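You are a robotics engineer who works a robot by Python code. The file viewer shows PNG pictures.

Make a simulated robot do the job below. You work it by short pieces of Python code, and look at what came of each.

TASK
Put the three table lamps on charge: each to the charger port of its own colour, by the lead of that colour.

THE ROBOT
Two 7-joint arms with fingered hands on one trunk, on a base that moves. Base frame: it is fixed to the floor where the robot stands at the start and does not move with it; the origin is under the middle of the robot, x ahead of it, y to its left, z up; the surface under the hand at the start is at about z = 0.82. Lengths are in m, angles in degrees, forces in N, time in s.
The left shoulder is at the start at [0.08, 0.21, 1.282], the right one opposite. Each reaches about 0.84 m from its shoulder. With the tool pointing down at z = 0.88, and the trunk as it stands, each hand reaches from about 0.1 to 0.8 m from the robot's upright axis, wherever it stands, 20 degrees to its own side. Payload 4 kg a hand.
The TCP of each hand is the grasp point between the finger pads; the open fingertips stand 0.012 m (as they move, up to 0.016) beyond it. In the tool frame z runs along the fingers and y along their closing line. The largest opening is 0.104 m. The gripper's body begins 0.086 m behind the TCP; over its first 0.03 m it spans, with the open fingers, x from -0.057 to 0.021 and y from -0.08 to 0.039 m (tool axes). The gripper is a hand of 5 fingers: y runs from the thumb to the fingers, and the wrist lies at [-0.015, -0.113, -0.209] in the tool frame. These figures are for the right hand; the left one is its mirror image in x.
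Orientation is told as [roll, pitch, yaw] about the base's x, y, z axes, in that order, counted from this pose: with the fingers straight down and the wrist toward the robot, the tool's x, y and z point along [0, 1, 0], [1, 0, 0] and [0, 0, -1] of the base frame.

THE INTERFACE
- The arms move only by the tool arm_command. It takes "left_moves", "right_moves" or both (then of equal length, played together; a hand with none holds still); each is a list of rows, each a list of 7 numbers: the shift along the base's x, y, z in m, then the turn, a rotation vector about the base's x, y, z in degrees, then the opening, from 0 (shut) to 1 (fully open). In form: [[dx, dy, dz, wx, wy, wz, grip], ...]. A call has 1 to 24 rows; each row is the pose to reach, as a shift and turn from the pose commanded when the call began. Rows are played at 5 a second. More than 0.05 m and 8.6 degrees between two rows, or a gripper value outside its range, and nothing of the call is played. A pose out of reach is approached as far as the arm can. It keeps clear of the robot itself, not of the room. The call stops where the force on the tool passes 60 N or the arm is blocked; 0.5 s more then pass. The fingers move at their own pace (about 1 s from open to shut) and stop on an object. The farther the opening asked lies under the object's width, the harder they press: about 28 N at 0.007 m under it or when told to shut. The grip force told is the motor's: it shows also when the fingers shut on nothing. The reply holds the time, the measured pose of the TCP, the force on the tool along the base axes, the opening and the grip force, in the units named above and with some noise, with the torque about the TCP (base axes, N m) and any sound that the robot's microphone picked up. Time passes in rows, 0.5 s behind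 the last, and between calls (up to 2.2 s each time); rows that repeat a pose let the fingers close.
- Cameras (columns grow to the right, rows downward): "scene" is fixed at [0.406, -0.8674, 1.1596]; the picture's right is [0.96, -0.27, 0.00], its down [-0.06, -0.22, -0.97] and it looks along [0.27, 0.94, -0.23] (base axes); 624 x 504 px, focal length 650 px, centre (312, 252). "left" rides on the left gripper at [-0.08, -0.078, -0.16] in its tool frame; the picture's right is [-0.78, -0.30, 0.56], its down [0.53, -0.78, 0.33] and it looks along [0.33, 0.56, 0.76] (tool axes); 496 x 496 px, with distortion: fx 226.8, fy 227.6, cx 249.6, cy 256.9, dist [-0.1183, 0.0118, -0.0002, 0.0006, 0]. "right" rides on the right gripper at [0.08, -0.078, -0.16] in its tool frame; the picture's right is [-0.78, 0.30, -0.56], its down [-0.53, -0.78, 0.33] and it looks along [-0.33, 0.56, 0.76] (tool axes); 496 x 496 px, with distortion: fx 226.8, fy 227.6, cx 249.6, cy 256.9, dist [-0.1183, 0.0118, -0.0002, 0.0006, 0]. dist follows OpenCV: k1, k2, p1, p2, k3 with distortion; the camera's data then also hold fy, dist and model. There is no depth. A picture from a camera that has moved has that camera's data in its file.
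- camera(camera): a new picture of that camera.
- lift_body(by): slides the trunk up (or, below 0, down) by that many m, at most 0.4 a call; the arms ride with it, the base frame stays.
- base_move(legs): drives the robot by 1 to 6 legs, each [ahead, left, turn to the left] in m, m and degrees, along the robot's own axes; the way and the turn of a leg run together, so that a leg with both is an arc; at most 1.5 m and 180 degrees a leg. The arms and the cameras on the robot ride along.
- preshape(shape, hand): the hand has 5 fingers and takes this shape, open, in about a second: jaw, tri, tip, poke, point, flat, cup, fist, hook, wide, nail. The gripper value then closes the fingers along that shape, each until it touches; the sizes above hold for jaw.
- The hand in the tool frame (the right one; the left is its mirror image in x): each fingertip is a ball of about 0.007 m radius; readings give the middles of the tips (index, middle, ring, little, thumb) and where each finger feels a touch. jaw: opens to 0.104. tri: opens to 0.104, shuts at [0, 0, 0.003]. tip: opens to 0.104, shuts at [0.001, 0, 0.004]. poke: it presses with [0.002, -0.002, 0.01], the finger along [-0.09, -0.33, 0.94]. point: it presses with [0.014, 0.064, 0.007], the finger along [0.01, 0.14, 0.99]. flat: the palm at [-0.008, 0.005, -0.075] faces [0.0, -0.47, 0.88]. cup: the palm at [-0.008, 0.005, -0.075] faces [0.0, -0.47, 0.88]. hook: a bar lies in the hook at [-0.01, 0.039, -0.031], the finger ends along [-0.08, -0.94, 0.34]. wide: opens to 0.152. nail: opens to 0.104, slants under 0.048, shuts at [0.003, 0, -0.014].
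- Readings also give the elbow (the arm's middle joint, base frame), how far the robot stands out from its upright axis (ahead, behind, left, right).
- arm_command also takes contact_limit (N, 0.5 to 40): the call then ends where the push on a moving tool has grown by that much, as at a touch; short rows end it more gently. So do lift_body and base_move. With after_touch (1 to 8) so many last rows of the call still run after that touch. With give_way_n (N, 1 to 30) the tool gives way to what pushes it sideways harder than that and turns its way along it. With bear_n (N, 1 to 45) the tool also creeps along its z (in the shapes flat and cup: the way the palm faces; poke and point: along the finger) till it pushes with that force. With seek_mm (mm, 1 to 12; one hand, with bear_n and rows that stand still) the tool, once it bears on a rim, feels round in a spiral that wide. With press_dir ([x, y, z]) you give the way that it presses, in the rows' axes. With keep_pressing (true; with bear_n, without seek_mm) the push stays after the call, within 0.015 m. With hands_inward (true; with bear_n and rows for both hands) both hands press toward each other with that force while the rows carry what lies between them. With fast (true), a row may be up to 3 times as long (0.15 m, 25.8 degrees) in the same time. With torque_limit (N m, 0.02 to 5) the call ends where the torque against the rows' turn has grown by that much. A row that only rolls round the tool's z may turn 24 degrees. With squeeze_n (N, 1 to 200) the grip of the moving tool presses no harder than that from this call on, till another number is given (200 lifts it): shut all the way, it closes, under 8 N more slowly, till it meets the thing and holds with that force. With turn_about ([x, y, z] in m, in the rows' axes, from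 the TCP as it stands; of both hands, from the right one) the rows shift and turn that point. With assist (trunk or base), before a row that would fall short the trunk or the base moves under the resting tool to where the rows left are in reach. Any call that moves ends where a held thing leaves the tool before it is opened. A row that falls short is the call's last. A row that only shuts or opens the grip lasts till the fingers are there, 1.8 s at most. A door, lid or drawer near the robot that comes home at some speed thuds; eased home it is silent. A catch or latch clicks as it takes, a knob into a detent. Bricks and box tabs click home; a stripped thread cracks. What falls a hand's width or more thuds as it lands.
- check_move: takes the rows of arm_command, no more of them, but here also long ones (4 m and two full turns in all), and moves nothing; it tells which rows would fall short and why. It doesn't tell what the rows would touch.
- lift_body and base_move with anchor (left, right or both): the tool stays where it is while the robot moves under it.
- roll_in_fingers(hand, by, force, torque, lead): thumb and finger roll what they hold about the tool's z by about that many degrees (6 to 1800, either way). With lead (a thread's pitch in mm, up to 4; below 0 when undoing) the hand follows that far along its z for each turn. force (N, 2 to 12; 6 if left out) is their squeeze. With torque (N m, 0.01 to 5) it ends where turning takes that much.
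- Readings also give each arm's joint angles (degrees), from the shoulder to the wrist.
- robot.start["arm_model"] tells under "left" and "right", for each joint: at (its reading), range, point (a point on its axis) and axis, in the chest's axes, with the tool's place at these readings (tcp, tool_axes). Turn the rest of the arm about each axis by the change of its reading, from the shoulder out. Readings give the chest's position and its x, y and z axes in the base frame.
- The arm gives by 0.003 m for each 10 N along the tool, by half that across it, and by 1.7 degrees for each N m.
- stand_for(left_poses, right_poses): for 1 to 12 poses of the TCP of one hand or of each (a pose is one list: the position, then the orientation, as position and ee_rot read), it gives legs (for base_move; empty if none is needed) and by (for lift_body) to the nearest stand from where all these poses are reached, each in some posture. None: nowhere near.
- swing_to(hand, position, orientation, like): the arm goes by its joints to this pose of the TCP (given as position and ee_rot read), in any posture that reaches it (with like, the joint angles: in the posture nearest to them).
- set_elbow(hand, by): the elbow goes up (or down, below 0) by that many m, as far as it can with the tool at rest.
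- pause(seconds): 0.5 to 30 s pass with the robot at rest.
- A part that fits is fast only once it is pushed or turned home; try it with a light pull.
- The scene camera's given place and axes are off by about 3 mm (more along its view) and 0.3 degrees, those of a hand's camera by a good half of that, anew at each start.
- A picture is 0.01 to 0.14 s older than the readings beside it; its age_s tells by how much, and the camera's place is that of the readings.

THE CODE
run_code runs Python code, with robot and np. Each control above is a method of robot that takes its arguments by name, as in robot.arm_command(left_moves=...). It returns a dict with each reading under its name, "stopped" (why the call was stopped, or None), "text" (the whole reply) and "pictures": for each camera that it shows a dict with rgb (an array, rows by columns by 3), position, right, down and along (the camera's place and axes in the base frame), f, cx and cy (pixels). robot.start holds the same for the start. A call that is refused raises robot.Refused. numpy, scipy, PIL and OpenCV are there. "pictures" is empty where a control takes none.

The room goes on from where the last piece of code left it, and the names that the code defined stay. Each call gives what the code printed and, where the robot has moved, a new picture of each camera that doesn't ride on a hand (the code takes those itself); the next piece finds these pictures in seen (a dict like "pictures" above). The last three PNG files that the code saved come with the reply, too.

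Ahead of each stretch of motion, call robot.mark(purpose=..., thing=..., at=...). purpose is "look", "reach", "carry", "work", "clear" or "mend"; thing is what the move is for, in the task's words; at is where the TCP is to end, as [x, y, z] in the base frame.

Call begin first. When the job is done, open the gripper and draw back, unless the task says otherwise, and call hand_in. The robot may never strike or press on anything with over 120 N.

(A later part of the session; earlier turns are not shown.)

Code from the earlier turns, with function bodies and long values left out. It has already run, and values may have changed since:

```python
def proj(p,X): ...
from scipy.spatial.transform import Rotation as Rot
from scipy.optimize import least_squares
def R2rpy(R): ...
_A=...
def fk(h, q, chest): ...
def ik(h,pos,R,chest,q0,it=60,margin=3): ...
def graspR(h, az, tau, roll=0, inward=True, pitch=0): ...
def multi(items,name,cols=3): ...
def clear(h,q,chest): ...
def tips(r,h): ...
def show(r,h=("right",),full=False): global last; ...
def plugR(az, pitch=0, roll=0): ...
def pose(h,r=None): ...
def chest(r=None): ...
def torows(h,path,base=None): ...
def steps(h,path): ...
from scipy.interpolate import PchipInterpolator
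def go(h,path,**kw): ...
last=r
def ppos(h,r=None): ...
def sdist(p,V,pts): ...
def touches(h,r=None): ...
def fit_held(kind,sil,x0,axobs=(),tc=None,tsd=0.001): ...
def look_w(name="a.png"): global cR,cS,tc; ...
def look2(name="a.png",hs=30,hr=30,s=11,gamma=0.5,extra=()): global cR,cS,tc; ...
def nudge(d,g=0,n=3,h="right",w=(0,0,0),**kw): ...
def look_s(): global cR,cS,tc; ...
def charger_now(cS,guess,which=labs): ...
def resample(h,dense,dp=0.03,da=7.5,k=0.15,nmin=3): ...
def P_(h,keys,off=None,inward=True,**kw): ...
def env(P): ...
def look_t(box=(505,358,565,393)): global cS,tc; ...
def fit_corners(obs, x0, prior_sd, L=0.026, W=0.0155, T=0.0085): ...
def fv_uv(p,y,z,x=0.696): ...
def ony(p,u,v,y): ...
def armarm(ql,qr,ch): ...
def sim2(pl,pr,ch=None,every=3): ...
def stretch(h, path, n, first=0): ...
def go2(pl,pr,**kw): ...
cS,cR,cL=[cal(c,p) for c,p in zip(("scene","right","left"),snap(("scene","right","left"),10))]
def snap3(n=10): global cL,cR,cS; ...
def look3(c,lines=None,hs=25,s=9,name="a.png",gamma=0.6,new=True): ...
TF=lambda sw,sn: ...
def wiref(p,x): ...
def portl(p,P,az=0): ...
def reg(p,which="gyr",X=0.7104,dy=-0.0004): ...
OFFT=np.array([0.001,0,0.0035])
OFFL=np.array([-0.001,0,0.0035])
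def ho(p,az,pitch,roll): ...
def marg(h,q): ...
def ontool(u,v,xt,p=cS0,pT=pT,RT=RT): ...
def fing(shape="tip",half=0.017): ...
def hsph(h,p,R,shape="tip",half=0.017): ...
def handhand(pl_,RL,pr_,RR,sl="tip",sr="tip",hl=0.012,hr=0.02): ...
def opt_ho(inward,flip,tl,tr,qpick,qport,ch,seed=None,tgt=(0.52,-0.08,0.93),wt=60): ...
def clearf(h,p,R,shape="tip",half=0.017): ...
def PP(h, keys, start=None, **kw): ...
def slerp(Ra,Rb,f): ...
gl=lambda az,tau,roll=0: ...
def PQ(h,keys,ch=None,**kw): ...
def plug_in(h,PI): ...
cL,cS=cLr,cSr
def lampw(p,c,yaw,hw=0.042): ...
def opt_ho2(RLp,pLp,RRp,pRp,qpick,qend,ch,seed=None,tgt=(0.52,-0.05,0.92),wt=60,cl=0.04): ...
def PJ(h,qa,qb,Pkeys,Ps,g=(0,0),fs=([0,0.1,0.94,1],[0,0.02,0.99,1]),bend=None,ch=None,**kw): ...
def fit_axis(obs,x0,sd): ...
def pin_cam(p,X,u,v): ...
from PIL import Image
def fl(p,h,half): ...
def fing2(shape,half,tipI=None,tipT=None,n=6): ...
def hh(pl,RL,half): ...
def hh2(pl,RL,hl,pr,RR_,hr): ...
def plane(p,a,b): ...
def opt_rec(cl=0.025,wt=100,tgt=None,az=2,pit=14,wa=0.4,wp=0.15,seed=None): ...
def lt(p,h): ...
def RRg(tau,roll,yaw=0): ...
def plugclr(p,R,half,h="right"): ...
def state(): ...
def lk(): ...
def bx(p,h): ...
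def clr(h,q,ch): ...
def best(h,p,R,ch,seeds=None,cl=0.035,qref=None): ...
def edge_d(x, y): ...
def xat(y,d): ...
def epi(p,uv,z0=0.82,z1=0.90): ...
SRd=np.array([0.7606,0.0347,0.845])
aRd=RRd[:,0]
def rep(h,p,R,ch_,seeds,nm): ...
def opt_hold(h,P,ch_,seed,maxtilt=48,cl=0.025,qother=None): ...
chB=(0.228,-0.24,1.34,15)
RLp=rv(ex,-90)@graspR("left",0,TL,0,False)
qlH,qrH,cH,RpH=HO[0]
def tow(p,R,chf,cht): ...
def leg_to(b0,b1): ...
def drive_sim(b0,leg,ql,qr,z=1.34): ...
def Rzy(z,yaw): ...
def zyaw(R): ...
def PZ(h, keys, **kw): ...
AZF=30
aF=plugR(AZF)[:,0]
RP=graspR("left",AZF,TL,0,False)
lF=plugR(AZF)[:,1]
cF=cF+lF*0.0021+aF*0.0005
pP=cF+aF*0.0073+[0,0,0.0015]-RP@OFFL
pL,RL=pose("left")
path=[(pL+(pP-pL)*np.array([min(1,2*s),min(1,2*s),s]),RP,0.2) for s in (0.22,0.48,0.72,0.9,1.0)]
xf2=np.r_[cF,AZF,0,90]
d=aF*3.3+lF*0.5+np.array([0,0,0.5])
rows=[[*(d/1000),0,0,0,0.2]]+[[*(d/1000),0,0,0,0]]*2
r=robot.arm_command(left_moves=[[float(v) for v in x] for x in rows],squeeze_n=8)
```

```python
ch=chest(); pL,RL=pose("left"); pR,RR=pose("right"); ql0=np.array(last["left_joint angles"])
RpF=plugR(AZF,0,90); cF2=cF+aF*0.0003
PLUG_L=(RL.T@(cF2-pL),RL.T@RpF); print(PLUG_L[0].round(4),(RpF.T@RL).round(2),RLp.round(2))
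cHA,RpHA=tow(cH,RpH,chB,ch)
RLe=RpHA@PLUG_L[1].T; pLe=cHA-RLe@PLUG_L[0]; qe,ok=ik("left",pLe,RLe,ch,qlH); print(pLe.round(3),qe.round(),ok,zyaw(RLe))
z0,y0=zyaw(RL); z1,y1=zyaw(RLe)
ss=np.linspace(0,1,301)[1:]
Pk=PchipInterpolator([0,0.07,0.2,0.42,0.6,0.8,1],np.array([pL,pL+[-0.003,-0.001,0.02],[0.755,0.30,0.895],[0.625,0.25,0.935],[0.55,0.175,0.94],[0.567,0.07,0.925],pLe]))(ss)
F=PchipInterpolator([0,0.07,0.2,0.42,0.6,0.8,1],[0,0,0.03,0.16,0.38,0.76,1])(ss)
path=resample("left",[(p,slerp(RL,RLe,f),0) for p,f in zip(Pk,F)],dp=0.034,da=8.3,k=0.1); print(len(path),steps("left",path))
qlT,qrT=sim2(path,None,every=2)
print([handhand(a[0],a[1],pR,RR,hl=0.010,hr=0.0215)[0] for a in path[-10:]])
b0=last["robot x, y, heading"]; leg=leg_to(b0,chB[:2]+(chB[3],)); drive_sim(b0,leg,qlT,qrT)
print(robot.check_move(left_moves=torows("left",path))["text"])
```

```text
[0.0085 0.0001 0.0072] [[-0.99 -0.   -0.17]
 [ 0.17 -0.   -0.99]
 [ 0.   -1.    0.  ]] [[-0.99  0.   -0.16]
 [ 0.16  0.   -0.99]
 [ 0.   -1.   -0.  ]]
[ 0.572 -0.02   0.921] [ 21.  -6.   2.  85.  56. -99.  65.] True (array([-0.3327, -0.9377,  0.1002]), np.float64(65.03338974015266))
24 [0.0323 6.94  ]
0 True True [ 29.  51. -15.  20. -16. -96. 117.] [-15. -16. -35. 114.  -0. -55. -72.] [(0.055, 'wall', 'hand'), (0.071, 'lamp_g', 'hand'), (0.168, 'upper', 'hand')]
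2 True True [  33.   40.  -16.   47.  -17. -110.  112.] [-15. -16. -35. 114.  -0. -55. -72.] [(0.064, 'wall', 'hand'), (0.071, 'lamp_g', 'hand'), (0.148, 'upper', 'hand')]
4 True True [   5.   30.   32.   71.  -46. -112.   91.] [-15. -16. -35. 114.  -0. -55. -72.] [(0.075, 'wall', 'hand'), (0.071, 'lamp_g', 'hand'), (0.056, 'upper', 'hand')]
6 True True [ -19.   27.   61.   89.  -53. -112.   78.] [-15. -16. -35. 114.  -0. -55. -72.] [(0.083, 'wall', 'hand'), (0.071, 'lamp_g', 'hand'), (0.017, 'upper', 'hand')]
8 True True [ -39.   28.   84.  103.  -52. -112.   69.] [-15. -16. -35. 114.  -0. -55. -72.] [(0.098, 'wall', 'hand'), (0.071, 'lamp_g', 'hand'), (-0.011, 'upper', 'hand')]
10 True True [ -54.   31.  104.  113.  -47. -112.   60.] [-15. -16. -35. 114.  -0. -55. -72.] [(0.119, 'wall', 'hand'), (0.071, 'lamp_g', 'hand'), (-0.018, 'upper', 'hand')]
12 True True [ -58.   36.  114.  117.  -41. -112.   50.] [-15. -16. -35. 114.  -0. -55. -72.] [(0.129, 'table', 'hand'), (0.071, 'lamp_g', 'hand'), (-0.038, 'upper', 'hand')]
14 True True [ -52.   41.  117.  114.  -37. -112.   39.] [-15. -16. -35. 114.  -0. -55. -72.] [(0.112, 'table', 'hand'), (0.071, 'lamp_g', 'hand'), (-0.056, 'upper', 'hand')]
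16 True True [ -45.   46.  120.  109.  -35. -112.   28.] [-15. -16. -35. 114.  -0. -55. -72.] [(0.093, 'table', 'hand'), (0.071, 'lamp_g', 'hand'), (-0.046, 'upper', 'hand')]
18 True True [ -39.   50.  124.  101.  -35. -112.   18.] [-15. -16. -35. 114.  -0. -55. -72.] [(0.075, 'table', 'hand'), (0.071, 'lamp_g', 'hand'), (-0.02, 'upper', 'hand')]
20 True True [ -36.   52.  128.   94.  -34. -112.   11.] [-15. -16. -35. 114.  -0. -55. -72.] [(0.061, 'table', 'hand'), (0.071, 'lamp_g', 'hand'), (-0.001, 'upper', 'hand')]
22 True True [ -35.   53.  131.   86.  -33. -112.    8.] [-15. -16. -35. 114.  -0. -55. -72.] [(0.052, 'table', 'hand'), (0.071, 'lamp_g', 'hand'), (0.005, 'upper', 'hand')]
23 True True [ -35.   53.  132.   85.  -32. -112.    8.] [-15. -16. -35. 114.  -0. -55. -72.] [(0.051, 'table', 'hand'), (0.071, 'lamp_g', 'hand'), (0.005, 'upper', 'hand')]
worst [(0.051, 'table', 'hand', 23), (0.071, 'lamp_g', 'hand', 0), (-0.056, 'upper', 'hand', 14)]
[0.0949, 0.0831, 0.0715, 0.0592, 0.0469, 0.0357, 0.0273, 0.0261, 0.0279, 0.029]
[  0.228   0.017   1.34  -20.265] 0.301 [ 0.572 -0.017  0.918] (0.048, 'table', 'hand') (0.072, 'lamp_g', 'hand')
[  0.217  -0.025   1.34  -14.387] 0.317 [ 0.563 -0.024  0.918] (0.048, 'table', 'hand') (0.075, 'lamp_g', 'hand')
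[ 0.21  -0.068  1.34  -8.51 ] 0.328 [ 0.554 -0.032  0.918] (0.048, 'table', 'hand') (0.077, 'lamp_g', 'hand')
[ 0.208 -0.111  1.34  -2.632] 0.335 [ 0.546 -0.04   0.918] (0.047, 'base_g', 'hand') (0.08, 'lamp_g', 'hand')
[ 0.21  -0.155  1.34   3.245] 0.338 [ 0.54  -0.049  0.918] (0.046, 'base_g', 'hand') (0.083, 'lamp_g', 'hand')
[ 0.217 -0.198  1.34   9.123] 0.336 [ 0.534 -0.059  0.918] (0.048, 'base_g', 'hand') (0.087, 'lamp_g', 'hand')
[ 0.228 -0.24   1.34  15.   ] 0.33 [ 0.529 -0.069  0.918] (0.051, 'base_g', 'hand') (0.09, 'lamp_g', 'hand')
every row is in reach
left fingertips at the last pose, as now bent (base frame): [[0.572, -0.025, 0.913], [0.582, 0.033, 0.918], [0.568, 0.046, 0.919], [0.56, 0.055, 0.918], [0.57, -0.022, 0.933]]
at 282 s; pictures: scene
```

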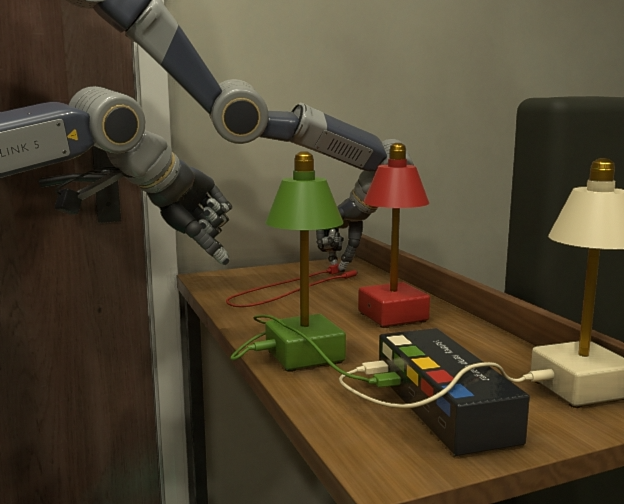

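```python
def PW(h,qa,qb,Pkeys,Ps,fs,g=(0,0),ch=None,bend=None,W=(1,1,0.3,1,0.15,0.1,0.15),**kw):
    ch=ch or chest(); ss=np.linspace(0,1,161)[1:]; Pk=PchipInterpolator(Ps,np.array(Pkeys))(ss); F=PchipInterpolator(*fs)(ss); W=np.array(W); dense=[];dq=np.zeros(7)
    bend=np.zeros(7) if bend is None else np.array(bend); Qs=[]
    for s,p,f in zip(ss,Pk,F):
        qi=qa+(qb-qa)*f+bend*np.sin(np.pi*f)
        for _ in range(8):
            pp,R,pts_,axs=fk(h,qi+dq,ch); J=np.cross(axs,pp-pts_).T*np.pi/180*W
            dq=W*(J.T@np.linalg.solve(J@J.T+1e-9*np.eye(3),p-pp+(J/W)@dq))
        dense.append((p,R,g[0]+(g[1]-g[0])*s)); Qs.append(qi+dq)
    path=resample(h,dense,**kw); print(h,len(path),steps(h,path)); print(np.array(Qs)[[0,20,40,60,80,100,120,140,159]].round()); return path
path=PW("left",ql0,qe,[pL,pL+[-0.003,-0.001,0.02],[0.755,0.30,0.895],[0.63,0.25,0.935],[0.56,0.175,0.94],[0.569,0.07,0.925],pLe],[0,0.07,0.2,0.42,0.6,0.8,1],([0,0.07,0.2,0.42,0.6,0.8,1],[0,0.02,0.08,0.22,0.42,0.76,1]),dp=0.036,da=8.4,k=0.08)
qlT,qrT=sim2(path,None,every=2)
print([handhand(a[0],a[1],pR,RR,hl=0.010,hr=0.0215)[0] for a in path[-10:]])
print([(Rot.from_matrix(R@PLUG_L[1]).as_euler("ZYX",degrees=True)*[1,-1,1]).round().tolist() for p,R,g in path[::3]])
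```

```text
left 26 [0.0297 7.8524]
[[  29.   50.  -15.   21.  -16.  -94.  118.]
 [  25.   67.  -15.   -8.  -12.  -95.  115.]
 [  22.   79.  -14.  -33.   -8.  -96.  112.]
 [  23.   85.  -12.  -51.   -2.  -96.  108.]
 [  26.   84.  -10.  -61.    6.  -97.  101.]
 [  31.   80.   -7.  -65.   17.  -98.   93.]
 [  38.   70.   -2.  -62.   33.  -99.   81.]
 [  38.   59.    3.  -59.   45. -101.   71.]
 [  32.   53.    7.  -54.   54. -102.   64.]]
0 True True [ 29.  51. -15.  18. -16. -94. 118.] [-15. -16. -35. 114.  -0. -55. -72.] [(0.054, 'rail', 'hand'), (0.071, 'lamp_g', 'hand'), (0.17, 'upper', 'hand')]
2 False True [  27.   60.  -14.    5.  -14. -100.  114.] [-15. -16. -35. 114.  -0. -55. -72.] [(0.059, 'wall', 'hand'), (0.071, 'lamp_g', 'hand'), (0.194, 'upper', 'hand')]
3 False True [  27.   60.  -13.    5.  -14. -106.  112.] [-15. -16. -35. 114.  -0. -55. -72.] [(0.064, 'wall', 'hand'), (0.071, 'lamp_g', 'hand'), (0.195, 'upper', 'hand')]
4 False True [  27.   59.  -10.    8.  -16. -112.  110.] [-15. -16. -35. 114.  -0. -55. -72.] [(0.069, 'wall', 'hand'), (0.071, 'lamp_g', 'hand'), (0.189, 'upper', 'hand')]
6 True True [  13.   61.   90.   25. -110. -112.   95.] [-15. -16. -35. 114.  -0. -55. -72.] [(0.076, 'wall', 'hand'), (0.071, 'lamp_g', 'hand'), (0.159, 'upper', 'hand')]
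8 True True [   9.   65.  110.   36. -126. -112.   90.] [-15. -16. -35. 114.  -0. -55. -72.] [(0.078, 'rail', 'hand'), (0.071, 'lamp_g', 'hand'), (0.17, 'upper', 'hand')]
10 True True [  10.   67.  124.   43. -134. -112.   86.] [-15. -16. -35. 114.  -0. -55. -72.] [(0.089, 'wall', 'hand'), (0.071, 'lamp_g', 'hand'), (0.184, 'upper', 'hand')]
12 True True [  12.   68.  135.   48. -137. -112.   85.] [-15. -16. -35. 114.  -0. -55. -72.] [(0.069, 'table', 'hand'), (0.071, 'lamp_g', 'hand'), (0.196, 'upper', 'hand')]
14 False True [  16.   69.  144.   50. -137. -112.   83.] [-15. -16. -35. 114.  -0. -55. -72.] [(0.049, 'table', 'hand'), (0.071, 'lamp_g', 'hand'), (0.179, 'hand', 'hand')]
15 False True [  16.   68.  144.   53. -131. -112.   79.] [-15. -16. -35. 114.  -0. -55. -72.] [(0.041, 'table', 'hand'), (0.071, 'lamp_g', 'hand'), (0.163, 'hand', 'hand')]
16 False True [  16.   66.  144.   55. -125. -112.   75.] [-15. -16. -35. 114.  -0. -55. -72.] [(0.032, 'table', 'hand'), (0.071, 'lamp_g', 'hand'), (0.148, 'hand', 'hand')]
17 False True [  15.   65.  144.   56. -119. -112.   72.] [-15. -16. -35. 114.  -0. -55. -72.] [(0.025, 'table', 'hand'), (0.071, 'lamp_g', 'hand'), (0.135, 'hand', 'hand')]
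18 False True [  15.   63.  144.   58. -112. -112.   69.] [-15. -16. -35. 114.  -0. -55. -72.] [(0.016, 'table', 'hand'), (0.071, 'lamp_g', 'hand'), (0.121, 'hand', 'hand')]
19 False True [  14.   60.  144.   59. -106. -112.   66.] [-15. -16. -35. 114.  -0. -55. -72.] [(0.005, 'table', 'hand'), (0.071, 'lamp_g', 'hand'), (0.109, 'hand', 'hand')]
20 False True [  13.   58.  144.   58. -100. -112.   64.] [-15. -16. -35. 114.  -0. -55. -72.] [(-0.006, 'table', 'hand'), (0.071, 'lamp_g', 'hand'), (0.101, 'hand', 'hand')]
21 False True [  13.   53.  144.   52.  -92. -112.   65.] [-15. -16. -35. 114.  -0. -55. -72.] [(-0.028, 'table', 'hand'), (0.071, 'lamp_g', 'hand'), (0.099, 'hand', 'hand')]
22 False True [  26.   30.  144.    5.  -78. -112.   90.] [-15. -16. -35. 114.  -0. -55. -72.] [(-0.047, 'table', 'wrist'), (0.071, 'lamp_g', 'hand'), (0.108, 'upper', 'hand')]
23 False True [  21.   29.  144.    5.  -70. -112.   88.] [-15. -16. -35. 114.  -0. -55. -72.] [(-0.047, 'table', 'hand'), (0.071, 'lamp_g', 'hand'), (0.094, 'upper', 'hand')]
24 False True [  17.   28.  144.    5.  -64. -112.   85.] [-15. -16. -35. 114.  -0. -55. -72.] [(-0.047, 'table', 'hand'), (0.071, 'lamp_g', 'hand'), (0.081, 'fore', 'hand')]
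25 False True [  15.   28.  144.    5.  -62. -112.   84.] [-15. -16. -35. 114.  -0. -55. -72.] [(-0.047, 'table', 'hand'), (0.071, 'lamp_g', 'hand'), (0.076, 'fore', 'hand')]
worst [(-0.047, 'table', 'hand', 23), (0.071, 'lamp_g', 'hand', 0), (0.076, 'fore', 'hand', 25)]
[0.1046, 0.0931, 0.0789, 0.0652, 0.0534, 0.0418, 0.0289, 0.0202, 0.0113, 0.0092]
[[30.0, 0.0, 89.0], [34.0, -16.0, 95.0], [40.0, -30.0, 98.0], [48.0, -44.0, 99.0], [57.0, -58.0, 98.0], [56.0, -72.0, 81.0], [23.0, -81.0, 30.0], [-32.0, -78.0, -40.0], [-41.0, -68.0, -62.0]]
at 282 s; pictures: none, as the robot has not moved
```

```python
def qkey(h,p,Rref,qref,ch,wo=0.12,wq=0.05,cl=0.04,qother=None,mg=14):
    rng=_A[h]["rng"]
    def res(q):
        pp,R,_,_=fk(h,q,ch); o=[400*max(0,cl-clr(h,q,ch)[0])]
        if qother is not None: o.append(400*max(0,0.035-armarm(*((qother,q) if h=="right" else (q,qother)),ch)[0]))
        return np.r_[(p-pp)*3000,wo*Rot.from_matrix(Rref@R.T).as_rotvec(degrees=True),wq*(q-qref),1.0*np.maximum(0,mg-np.minimum(q-rng[:,0],rng[:,1]-q)),o]
    return least_squares(res,np.array(qref,float),x_scale=10,max_nfev=40).x
def PK(h,keys,ch=None,**kw):
    # keys: (s,p,q,g): position by spline, attitude from the joint spline
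    ch=ch or chest(); s=[k[0] for k in keys]; V=PchipInterpolator(s,np.array([np.r_[k[1],k[2],k[3]] for k in keys]))(np.linspace(0,s[-1],301)[1:])
    path=resample(h,[(v[:3],fk(h,v[3:10],ch)[1],v[10]) for v in V],**kw); print(h,len(path),steps(h,path)); return path
qr=np.array(last["right_joint angles"])
keys=[(0,pL,ql0,0)]
for s,p,f,q4 in ((0.07,pL+[-0.003,-0.001,0.02],0.0,30),(0.2,[0.755,0.30,0.895],0.03,50),(0.42,[0.63,0.25,0.935],0.16,85),(0.6,[0.56,0.175,0.94],0.38,100),(0.8,[0.569,0.07,0.925],0.76,95)):
    qref=ql0+(qe-ql0)*(0.3*s+0.7*f); qref[3]=q4; qref[1]=keys[-1][2][1]-10
    q=qkey("left",np.array(p),slerp(RL,RLe,f),qref,ch,qother=qr); print(s,q.round(),clear("left",q,ch)); keys.append((s,np.array(p),q,0))
keys.append((1,pLe,qe,0))
path=PK("left",keys,dp=0.036,da=8.4,k=0.08)
qlT,qrT=sim2(path,None,every=2)
print([handhand(a[0],a[1],pR,RR,hl=0.010,hr=0.0215)[0] for a in path[-10:]])
print([(Rot.from_matrix(R@PLUG_L[1]).as_euler("ZYX",degrees=True)*[1,-1,1]).round().tolist() for p,R,g in path[::3]])
```

```text
0.07 [ 30.  47. -16.  29. -16. -99. 116.] (0.055, 'wall', 'hand')
0.2 [  27.   21.   -3.   77.  -27. -101.  103.] (0.067, 'wall', 'hand')
0.42 [  33.   -8.   -5.  117.  -17. -101.   95.] (0.092, 'wall', 'hand')
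0.6 [  27.  -23.    5.  127.    6. -101.   91.] (0.096, 'handle', 'upper')
0.8 [  24.  -16.   10.  108.   38. -101.   76.] (0.079, 'table', 'hand')
left 24 [0.0322 7.0774]
0 True True [ 29.  51. -15.  20. -16. -96. 118.] [-15. -16. -35. 114.  -0. -55. -72.] [(0.055, 'wall', 'hand'), (0.071, 'lamp_g', 'hand'), (0.168, 'upper', 'hand')]
2 True True [  36.   33.  -18.   58.  -18. -103.  109.] [-15. -16. -35. 114.  -0. -55. -72.] [(0.058, 'wall', 'hand'), (0.071, 'lamp_g', 'hand'), (0.143, 'upper', 'hand')]
4 True True [  40.   18.  -20.   83.  -22. -103.  105.] [-15. -16. -35. 114.  -0. -55. -72.] [(0.07, 'handle', 'upper'), (0.071, 'lamp_g', 'hand'), (0.128, 'upper', 'hand')]
6 True True [  43.    4.  -19.  103.  -23. -102.  100.] [-15. -16. -35. 114.  -0. -55. -72.] [(0.079, 'wall', 'hand'), (0.071, 'lamp_g', 'hand'), (0.122, 'fore', 'hand')]
8 True True [  46.   -8.  -17.  117.  -19. -101.   94.] [-15. -16. -35. 114.  -0. -55. -72.] [(0.09, 'wall', 'hand'), (0.071, 'lamp_g', 'hand'), (0.121, 'fore', 'hand')]
10 True True [  48.  -17.  -14.  124.  -11. -102.   88.] [-15. -16. -35. 114.  -0. -55. -72.] [(0.111, 'wall', 'hand'), (0.071, 'lamp_g', 'hand'), (0.122, 'upper', 'hand')]
12 True True [  49.  -23.  -12.  127.   -2. -102.   83.] [-15. -16. -35. 114.  -0. -55. -72.] [(0.127, 'wall', 'wrist'), (0.071, 'lamp_g', 'hand'), (0.118, 'upper', 'hand')]
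14 True True [  51.  -22.  -11.  124.   10. -103.   77.] [-15. -16. -35. 114.  -0. -55. -72.] [(0.115, 'table', 'hand'), (0.071, 'lamp_g', 'hand'), (0.113, 'upper', 'hand')]
16 True True [  53.  -19.  -11.  116.   21. -105.   73.] [-15. -16. -35. 114.  -0. -55. -72.] [(0.096, 'table', 'hand'), (0.071, 'lamp_g', 'hand'), (0.106, 'hand', 'hand')]
18 True True [  53.  -16.  -13.  107.   32. -106.   69.] [-15. -16. -35. 114.  -0. -55. -72.] [(0.077, 'table', 'hand'), (0.071, 'lamp_g', 'hand'), (0.09, 'hand', 'hand')]
20 True True [  53.  -13.  -17.   97.   42. -104.   66.] [-15. -16. -35. 114.  -0. -55. -72.] [(0.062, 'table', 'hand'), (0.071, 'lamp_g', 'hand'), (0.076, 'hand', 'hand')]
22 True True [  51.   -8.  -23.   87.   50. -102.   63.] [-15. -16. -35. 114.  -0. -55. -72.] [(0.052, 'table', 'hand'), (0.071, 'lamp_g', 'hand'), (0.07, 'hand', 'hand')]
23 True True [  50.   -6.  -24.   85.   52. -102.   63.] [-15. -16. -35. 114.  -0. -55. -72.] [(0.051, 'table', 'hand'), (0.071, 'lamp_g', 'hand'), (0.07, 'hand', 'hand')]
worst [(0.051, 'table', 'hand', 23), (0.071, 'lamp_g', 'hand', 0), (0.07, 'hand', 'hand', 22)]
[0.1, 0.0866, 0.0745, 0.0604, 0.0478, 0.0372, 0.0276, 0.0257, 0.0276, 0.029]
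[[31.0, 0.0, 90.0], [23.0, 12.0, 82.0], [21.0, 19.0, 74.0], [20.0, 17.0, 63.0], [18.0, 12.0, 50.0], [11.0, 7.0, 32.0], [4.0, 4.0, 15.0], [-5.0, 4.0, -2.0]]
at 282 s; pictures: none, as the robot has not moved
```

```python
robot.mark(purpose="carry",thing="red lead's flat plug to the red port",at=[float(v) for v in pLe])
r=go("left",path)
x=plug_in("left",PLUG_L); print(x.round(4))
look3(x[:3],lines=lambda p: wiref(p,x),hs=36,s=8)
Image.fromarray(cS["rgb"]).crop((150,200,450,400)).resize((1500,1000),Image.LANCZOS).save("s.png")
Image.fromarray(cR["rgb"]).resize((992,992),Image.LANCZOS).save("r.png")
```

```text
t 287.5 stopped: None
  left pos [0.5715, -0.0196, 0.9207] rot [-139.1, 82.2, -68.3] F [0.7, 0.0, -0.9] T [-0.01, -0.01, 0.0] w 0.0067 gf 8.5
   q [49.2, -6.7, -22.8, 85.4, 52.1, -102.3, 63.3] elbow [0.3189, 0.1662, 1.0466] tips [-0.0009, 0.0094, 0.0045] [0.0002, -0.0109, 0.0024]
  > left_touch: [[-0.002, 0.0035, 0.0038], -, -, -, [-0.002, -0.0049, 0.003]]
  > left joints allow a turn about the tool's z of: [140.0, -90.0]
[ 0.5611 -0.0236  0.9206 -9.0539  4.1075 -6.5977]
at 288 s; pictures: scene, a.png, s.png, r.png
```

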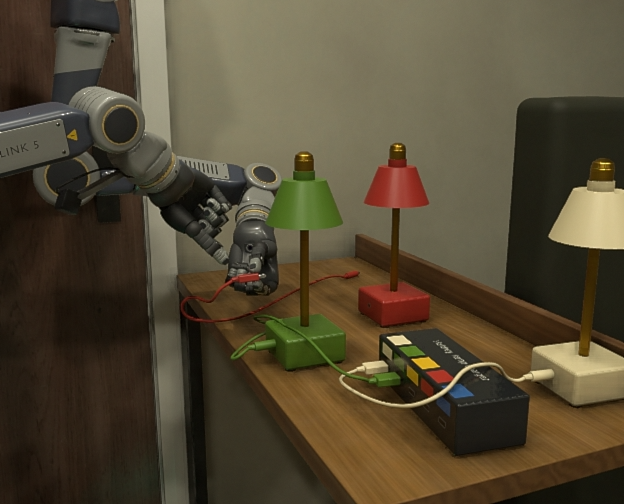

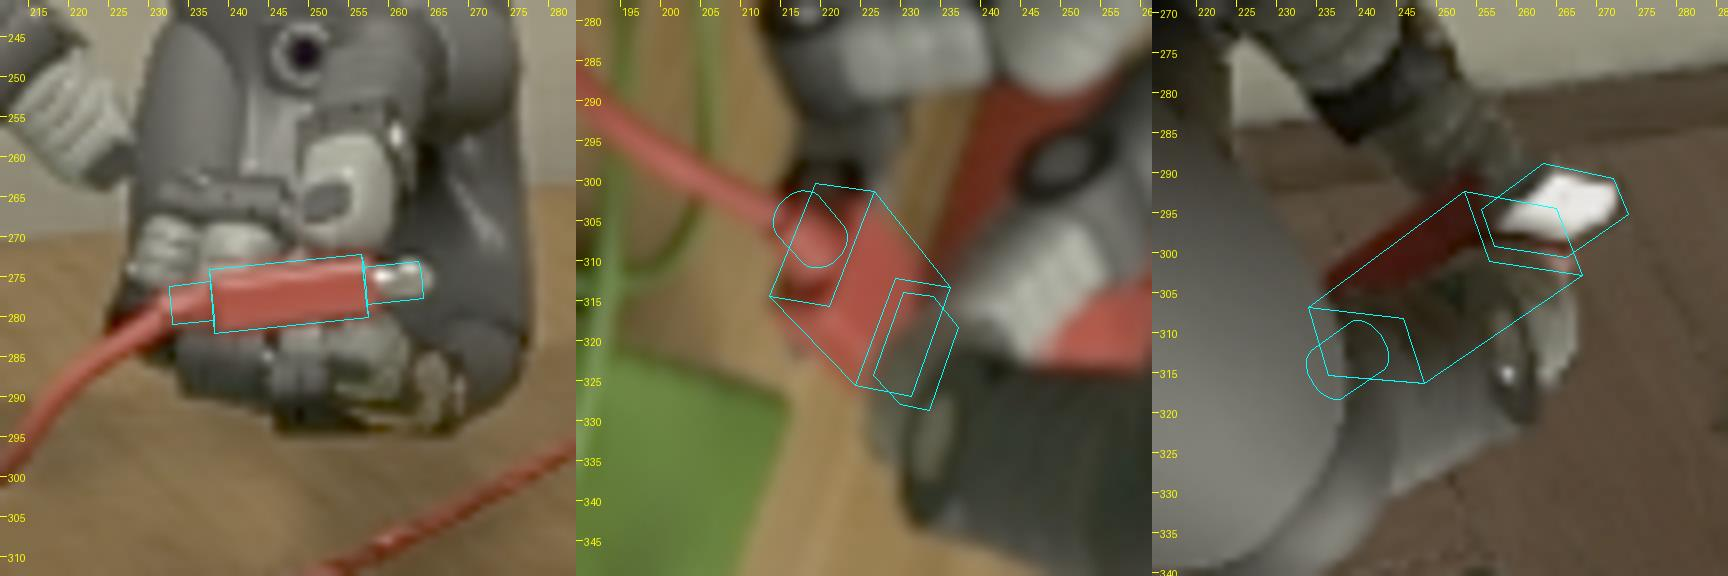

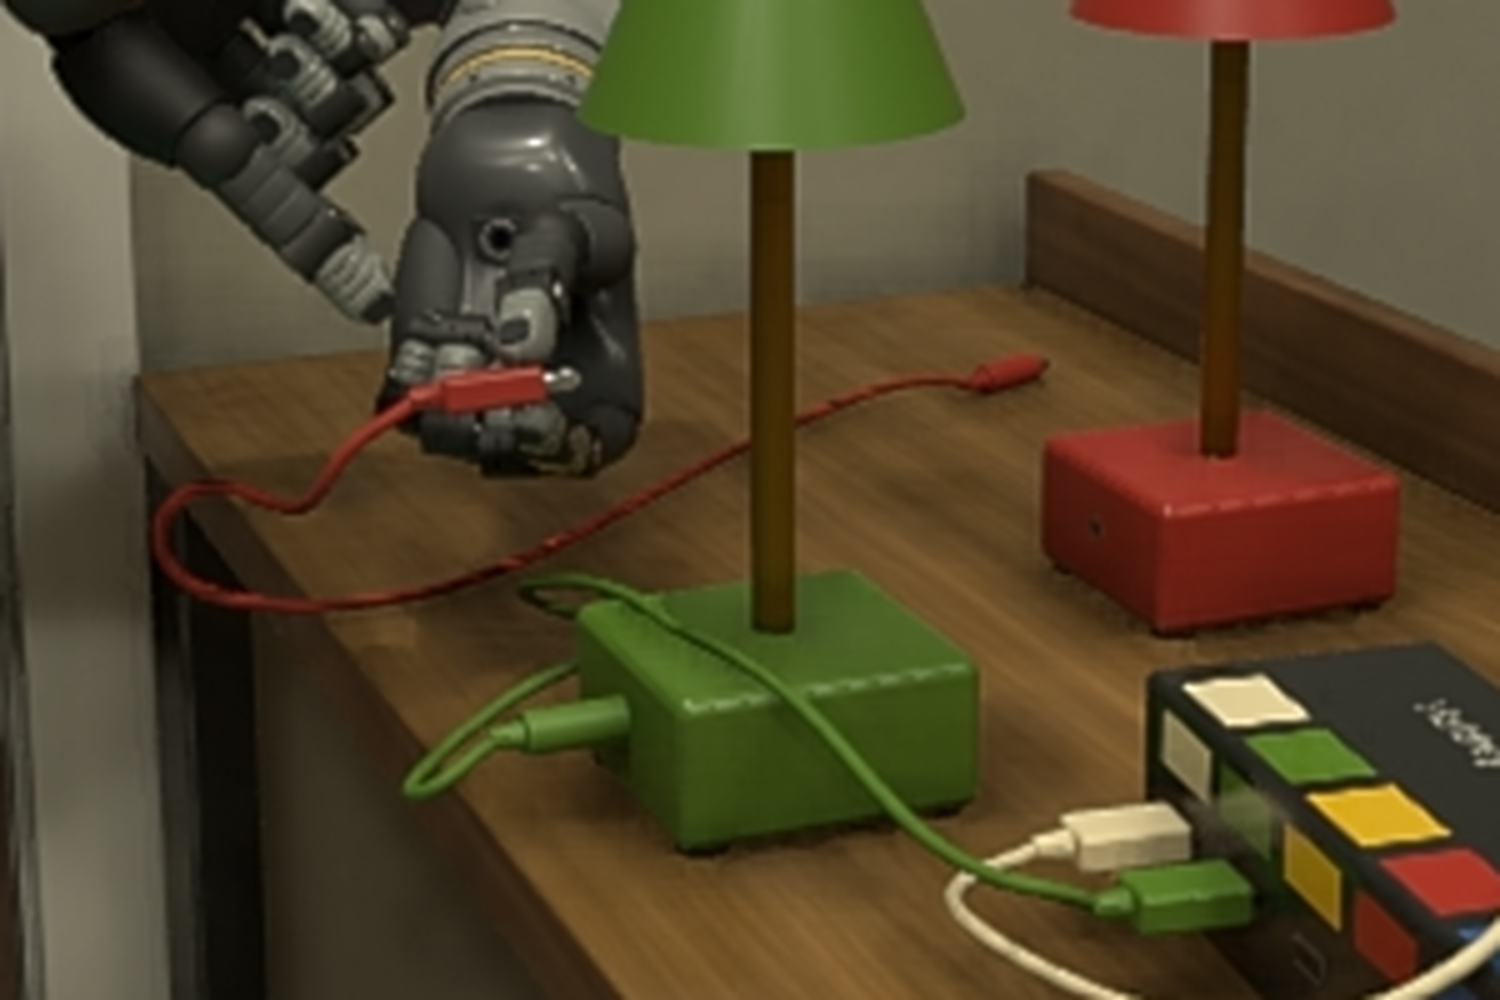

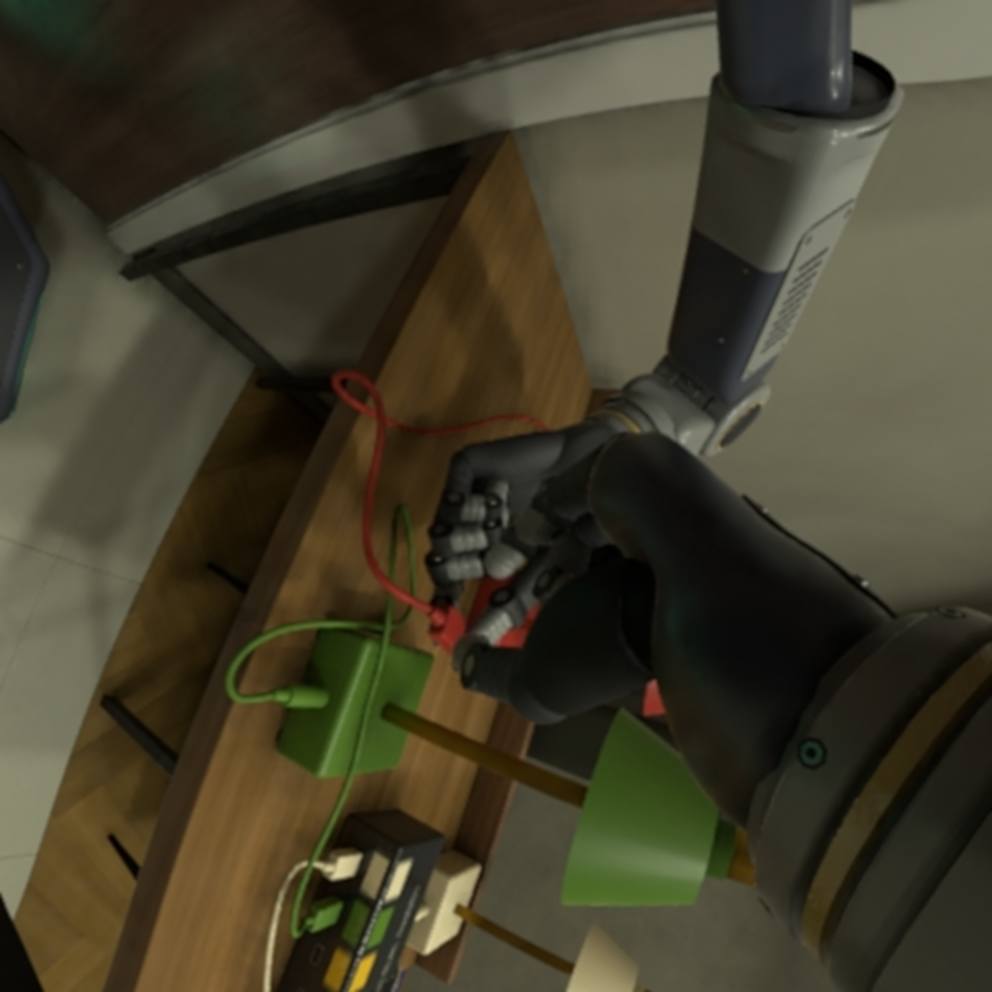

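```python
multi([(cS,(228,263,272,293),14,dict(gamma=0.7)),(cR,(205,293,243,333),12,dict(gamma=0.7)),(cL,(228,282,278,322),12,dict(gamma=0.6))],"a.png",3)
R=plugR(*x[3:])
for sg in ((-1,1,1),(-1,-1,1),(-1,-1,-1),(-1,1,-1),(1,-1,1),(1,-1,-1),(1,1,1),(1,1,-1)):
    X=x[:3]+R@(np.array(sg)*[0.013,0.00775,0.00425]); print(sg,[proj(p,X)[0].round(1) for p in (cS,cR,cL)])
```

```text
(-1, 1, 1) [array([237.7, 274.2]), array([226.8, 301.4]), array([236.6, 315.5])]
(-1, -1, 1) [array([237.8, 275.9]), array([221.2, 315.9]), array([248.5, 316.4])]
(-1, -1, -1) [array([238.4, 282.1]), array([213.7, 314.5]), array([245.9, 308.3])]
(-1, 1, -1) [array([238.4, 280.3]), array([219.5, 300.4]), array([234.1, 306.9])]
(1, -1, 1) [array([257., 274.]), array([231.5, 327. ]), array([268.3, 302.9])]
(1, -1, -1) [array([257.6, 280.2]), array([224.4, 325.6]), array([265. , 294.5])]
(1, 1, 1) [array([256.7, 272.3]), array([236.3, 313.4]), array([256.7, 301.2])]
(1, 1, -1) [array([257.3, 278.4]), array([229.4, 312.3]), array([253.6, 292.4])]
at 288 s; pictures: a.png
```

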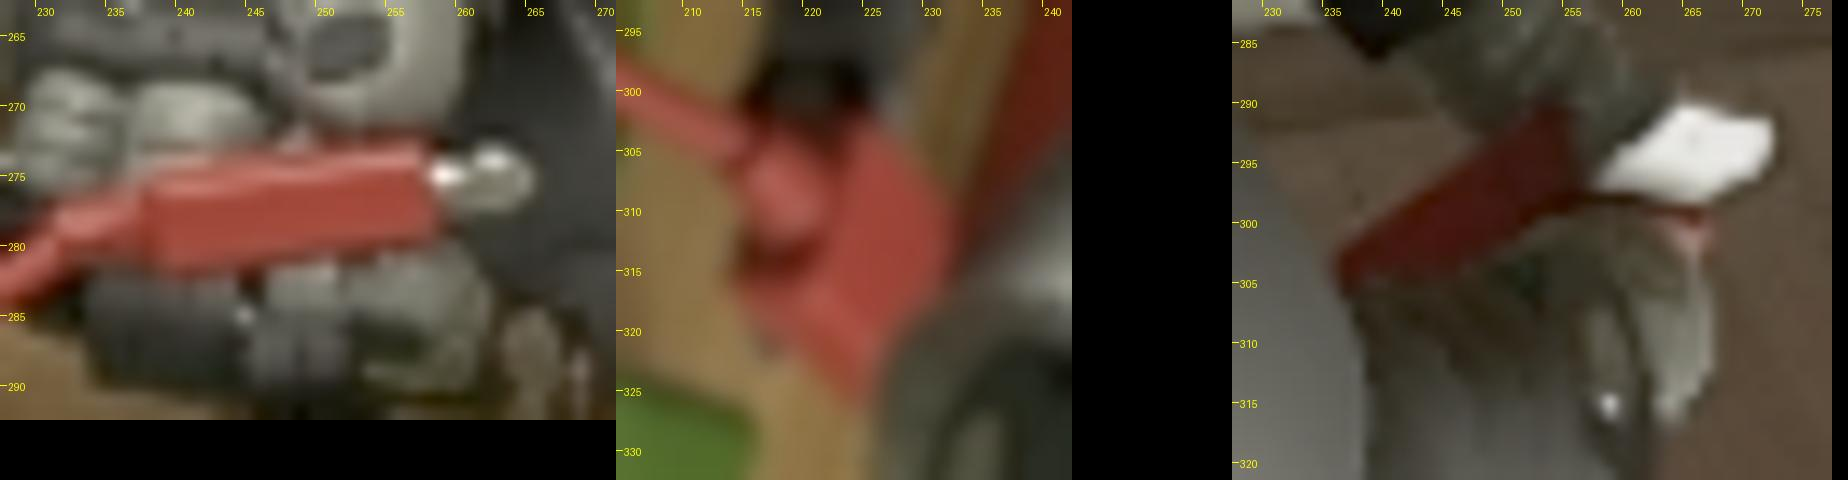

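```python
xh=fit_corners([(cR,(-1,1,1),225,301.5),(cR,(-1,-1,1),220.7,317),(cR,(-1,-1,-1),213.5,316),(cR,(-1,1,-1),217.7,300.5),(cR,(1,-1,-1),224.3,327),
  (cS,(-1,-1,1),238,276),(cS,(-1,-1,-1),238.6,282.3),(cS,(1,-1,1),258,273.8),(cS,(1,-1,-1),258.6,279.7)],x,[.002]*3+[4,3,4])
Rh=plugR(*xh[3:]); chh=xh[:3]; pL,RL=pose("left"); pR,RR=pose("right")
print("left tips",((tips(last,"left")-chh)@Rh).round(4))
for tr in (34,38):
  for ar in (-0.0065,):
    RRg_=Rh@graspR("right",0,tr); pRg=chh+Rh[:,0]*ar-RRg_@OFFT
    print(tr,pRg.round(4),np.round(R2rpy(RRg_),1),hh2(pL,RL,0.010,pRg,RRg_,0.0135),hh2(pL,RL,0.010,pRg,RRg_,0.0195))
print("right tips now",((tips(last,"right")[[0,4]]-chh)@Rh).round(4),np.round(R2rpy(RR),1))
```

```text
fit [  0.5615  -0.0243   0.92    -7.9259   4.9949 -11.6381] res [ 0.3  0.3  0.2 -0.5 -0.2 -0.1  0.1  1.   0.3 -0.4  0.2  0.2  0.3  0.1
 -0.6  0.1 -0.5  0.4  0.1 -0.2 -0.1  0.1  0.1 -0.5] sd [0.0003 0.0002 0.0002 0.9677 0.8139 1.2449]
left tips [[ 0.0091  0.0022 -0.0086]
 [ 0.0123  0.0646  0.008 ]
 [-0.003   0.0735  0.0112]
 [-0.0139  0.0814  0.0144]
 [ 0.0088  0.0027  0.0118]]
34 [ 0.5538 -0.0226  0.9227] [-39.1  11.6  81. ] [(6.6, 'index0', 'index0'), (5.8, 'thumb1', 'ring1')] [(9.4, 'index0', 'index0'), (5.8, 'thumb1', 'ring1')]
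38 [ 0.5536 -0.0226  0.9226] [-43.1  11.6  81. ] [(6.6, 'index0', 'index0'), (8.6, 'thumb1', 'ring1')] [(9.4, 'index0', 'index0'), (6.4, 'ring2', 'index1')]
right tips now [[-0.0311  0.0195  0.0353]
 [-0.0318 -0.0231  0.0316]] [-39.2   6.4  80.5]
at 288 s; pictures: none, as the robot has not moved
```

```python
RRg_=Rh@graspR("right",0,35.5); pRg=chh+Rh[:,0]*(-0.0068)+Rh[:,2]*0.0004-RRg_@OFFT
robot.mark(purpose="reach",thing="red lead's flat plug, handed to the right hand",at=[float(v) for v in pRg])
path=[(pR+(pRg-pR)*s,slerp(RR,RRg_,min(1,1.5*s)),0.28-0.03*s) for s in (0.12,0.32,0.55,0.75,0.9,1.0)]
r=go("right",path,contact_limit=3)
print("right tips",((tips(last,"right")[[0,4]]-chh)@Rh).round(4))
look3(chh,lines=lambda p: wiref(p,xh)+lt(p,"right"),hs=30,s=10)
```

```text
t 289.9 stopped: None
  right pos [0.5531, -0.0228, 0.9232] rot [-40.4, 11.8, 80.7] F [-0.1, 0.5, -0.1] T [0.0, 0.02, 0.0] w 0.0269 gf 0.0
   q [-14.7, -10.3, -35.1, 106.3, -2.1, -53.8, -71.3] elbow [0.1553, -0.213, 1.0508] tips [0.0004, 0.0203, 0.0036] [-0.0006, -0.0207, 0.0024]
  > left_touch: [[-0.0007, 0.0042, 0.0045], -, -, -, [-0.0012, -0.0047, 0.0029]]
  > right joints allow a turn about the tool's z of: [50.0, -140.0]
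right tips [[-0.0064  0.0198  0.0007]
 [-0.0065 -0.0212  0.0024]]
at 290 s; pictures: scene, a.png
```

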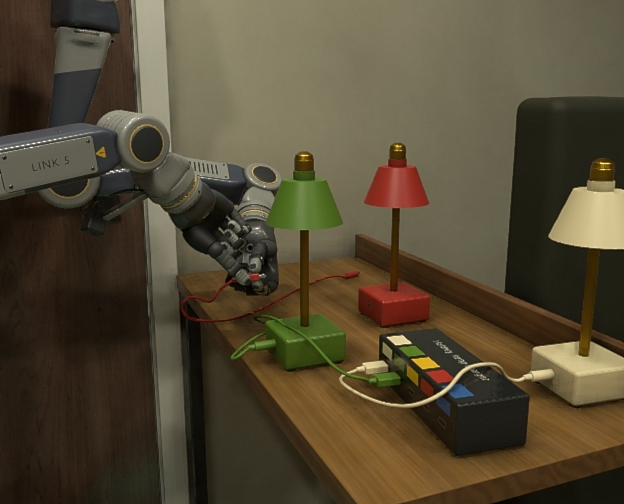

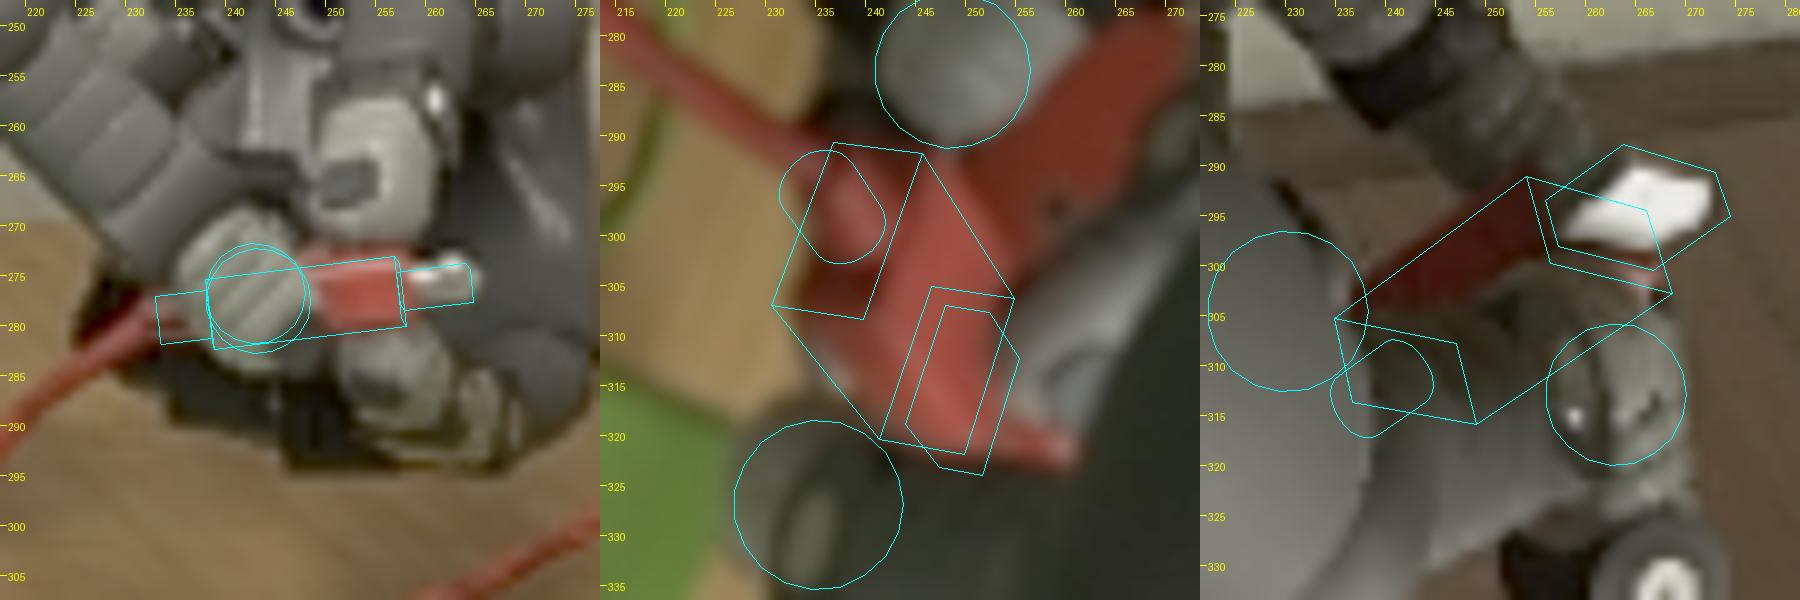

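```python
d=Rh@np.array([0,0.4,-0.8])
rows=[[*(d/1000),0,0,0,0.25]]+[[*(d/1000),0,0,0,0]]*2
r=robot.arm_command(right_moves=[[float(v) for v in x] for x in rows],squeeze_n=12); show(r,("left","right"))
print("right tips",((tips(last,"right")[[0,4]]-chh)@Rh).round(4),((touches("right")-chh)@Rh).round(4))
look3(chh,lines=lambda p: wiref(p,xh)+lt(p,"right"),hs=30,s=10)
```

```text
t 291.4 stopped: None
  left pos [0.5716, -0.0193, 0.9205] rot [-139.0, 82.2, -68.2] F [0.0, 0.7, 0.1] T [0.0, 0.01, 0.0] w 0.0066 gf 8.1
   q [49.2, -6.7, -22.8, 85.3, 52.1, -102.3, 63.2] elbow [0.3189, 0.1662, 1.0466] tips [-0.0009, 0.0094, 0.0045] [0.0, -0.0106, 0.0023]
  right pos [0.5535, -0.0225, 0.9227] rot [-40.5, 11.9, 80.7] F [0.3, -1.0, 0.7] T [0.04, -0.03, 0.0] w 0.0128 gf 12.1
   q [-14.7, -10.2, -35.2, 106.2, -2.2, -53.6, -71.2] elbow [0.1553, -0.213, 1.0508] tips [0.002, 0.0126, 0.0043] [0.0006, -0.015, 0.0027]
  > left_touch: [[-0.0007, 0.0042, 0.004], -, -, -, [0.0002, -0.0048, 0.0031]]
  > right_touch: [[0.0022, 0.0075, 0.0037], -, -, -, [0.0, -0.0098, 0.0027]]
  > right joints allow a turn about the tool's z of: [50.0, -140.0]
right tips [[-0.007   0.0126 -0.0012]
 [-0.0069 -0.015   0.0011]] [[-0.0075  0.0075 -0.0008]
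 [-0.0064 -0.0098  0.0014]]
at 291 s; pictures: scene, a.png
```

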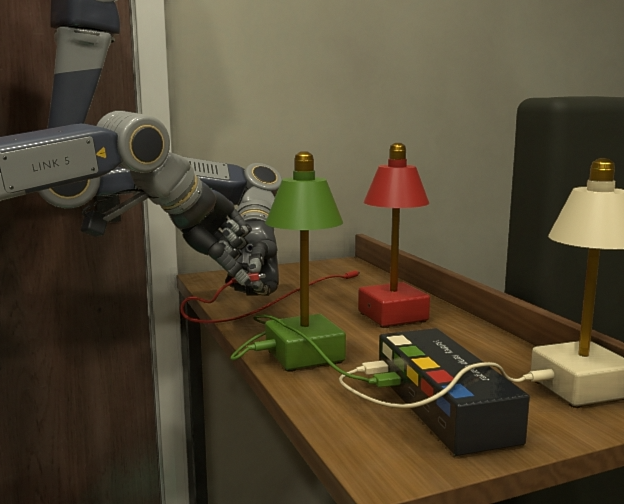

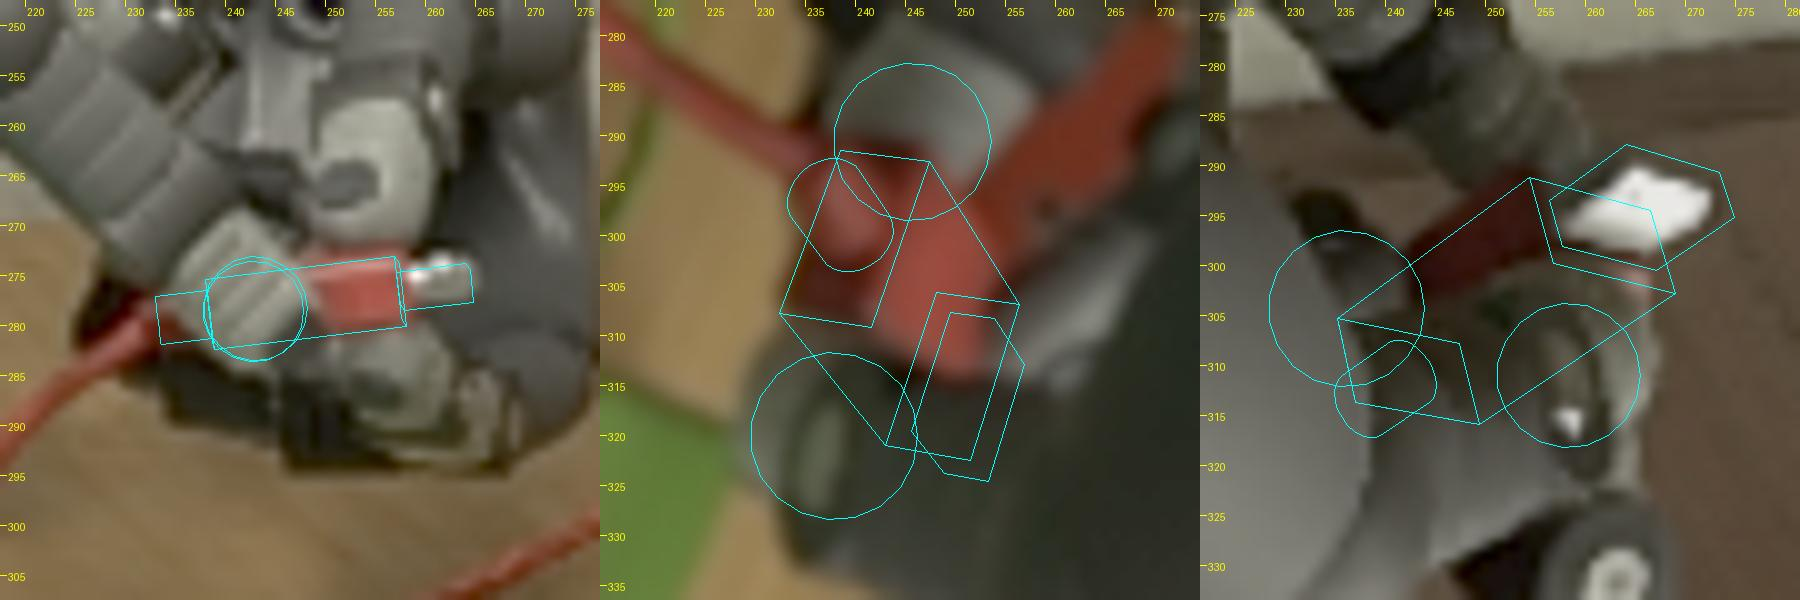

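```python
def opt_ins(h,Pp,az,ch_,seed,taus=(28,45),cl=0.03,qother=None):
    rng=_A[h]["rng"]; off=OFFT if h=="right" else OFFL
    def res(v):
        q,tau,roll=v[:7],v[7],v[8]; R=graspR(h,az,tau,roll); p,Rq,_,_=fk(h,q,ch_)
        C,r,nm=hsph(h,Pp-R@off,R,"tip",0.012); D=env(C); f=min(float((d-r).min()) for d in D.values())
        o=[600*max(0,cl-clr(h,q,ch_)[0]),900*max(0,0.008-f),max(0,taus[0]-tau),max(0,tau-taus[1]),0.02*roll,0.05*(tau-35)]
        if qother is not None: o.append(400*max(0,0.03-armarm(*((qother,q) if h=="right" else (q,qother)),ch_)[0]))
        return np.r_[(Pp-R@off-p)*3000,Rot.from_matrix(R@Rq.T).as_rotvec()*600,o,0.5*np.maximum(0,15-np.minimum(q-rng[:,0],rng[:,1]-q)),0.01*(q-seed[:7])]
    s=least_squares(res,np.array(seed,float),x_scale=10,max_nfev=60); q=s.x[:7]; R=graspR(h,az,*s.x[7:])
    print("  ",round(s.cost,1),q.round(),s.x[7:].round(),"z",R[:,2].round(2),clear(h,q,ch_),clearf(h,Pp-R@off,R,"tip",0.012),"elbow",fk(h,q,ch_)[2][3].round(2)); return s.x
print(graspR("right",8,35,-35)[:,2].round(2))
INS={}
for ch_ in ((0.228,-0.24,1.34,15),(0.225,-0.1,1.34,20),(0.22,-0.04,1.34,25),(0.215,0.02,1.34,20),(0.215,0.02,1.34,35)):
    print(ch_)
    INS[ch_]=opt_ins("right",SRd-aRd*0.03,8,ch_,np.array([-20,20,-30,70,-50,-60,10,35,-40.]))
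```

```text
[ 0.63 -0.39 -0.67]
(0.228, -0.24, 1.34, 15)
   597.2 [-29.  28. -35.  43. -59. -25.  -2.] [ 67. -15.] z [ 0.93  0.03 -0.37] (-0.006, 'base_g', 'hand') (-0.007, 'base_g', 'body') elbow [ 0.45 -0.34  1.07]
(0.225, -0.1, 1.34, 20)
   611.8 [-12.  -1. -15.  73. -29. -10. -59.] [ 68. -16.] z [ 0.93  0.02 -0.37] (-0.005, 'base_g', 'hand') (-0.008, 'base_g', 'body') elbow [ 0.35 -0.29  1.04]
(0.22, -0.04, 1.34, 25)
   53.0 [ -1.   8. -28.  78. -24. -61. -68.] [ 47. -47.] z [ 0.79 -0.4  -0.46] (0.015, 'table', 'hand') (0.004, 'table', 'index1') elbow [ 0.41 -0.19  1.04]
(0.215, 0.02, 1.34, 20)
   17.7 [ -8.   5. -13.  82. -16. -59. -81.] [ 43. -43.] z [ 0.74 -0.4  -0.54] (0.021, 'table', 'hand') (0.006, 'table', 'index1') elbow [ 0.37 -0.15  1.04]
(0.215, 0.02, 1.34, 35)
   14.1 [-46.  -4.  40.  91. -15. -64. -78.] [ 38. -44.] z [ 0.69 -0.46 -0.56] (0.022, 'table', 'hand') (0.006, 'table', 'index1') elbow [ 0.38 -0.14  1.04]
at 291 s; pictures: none, as the robot has not moved
```

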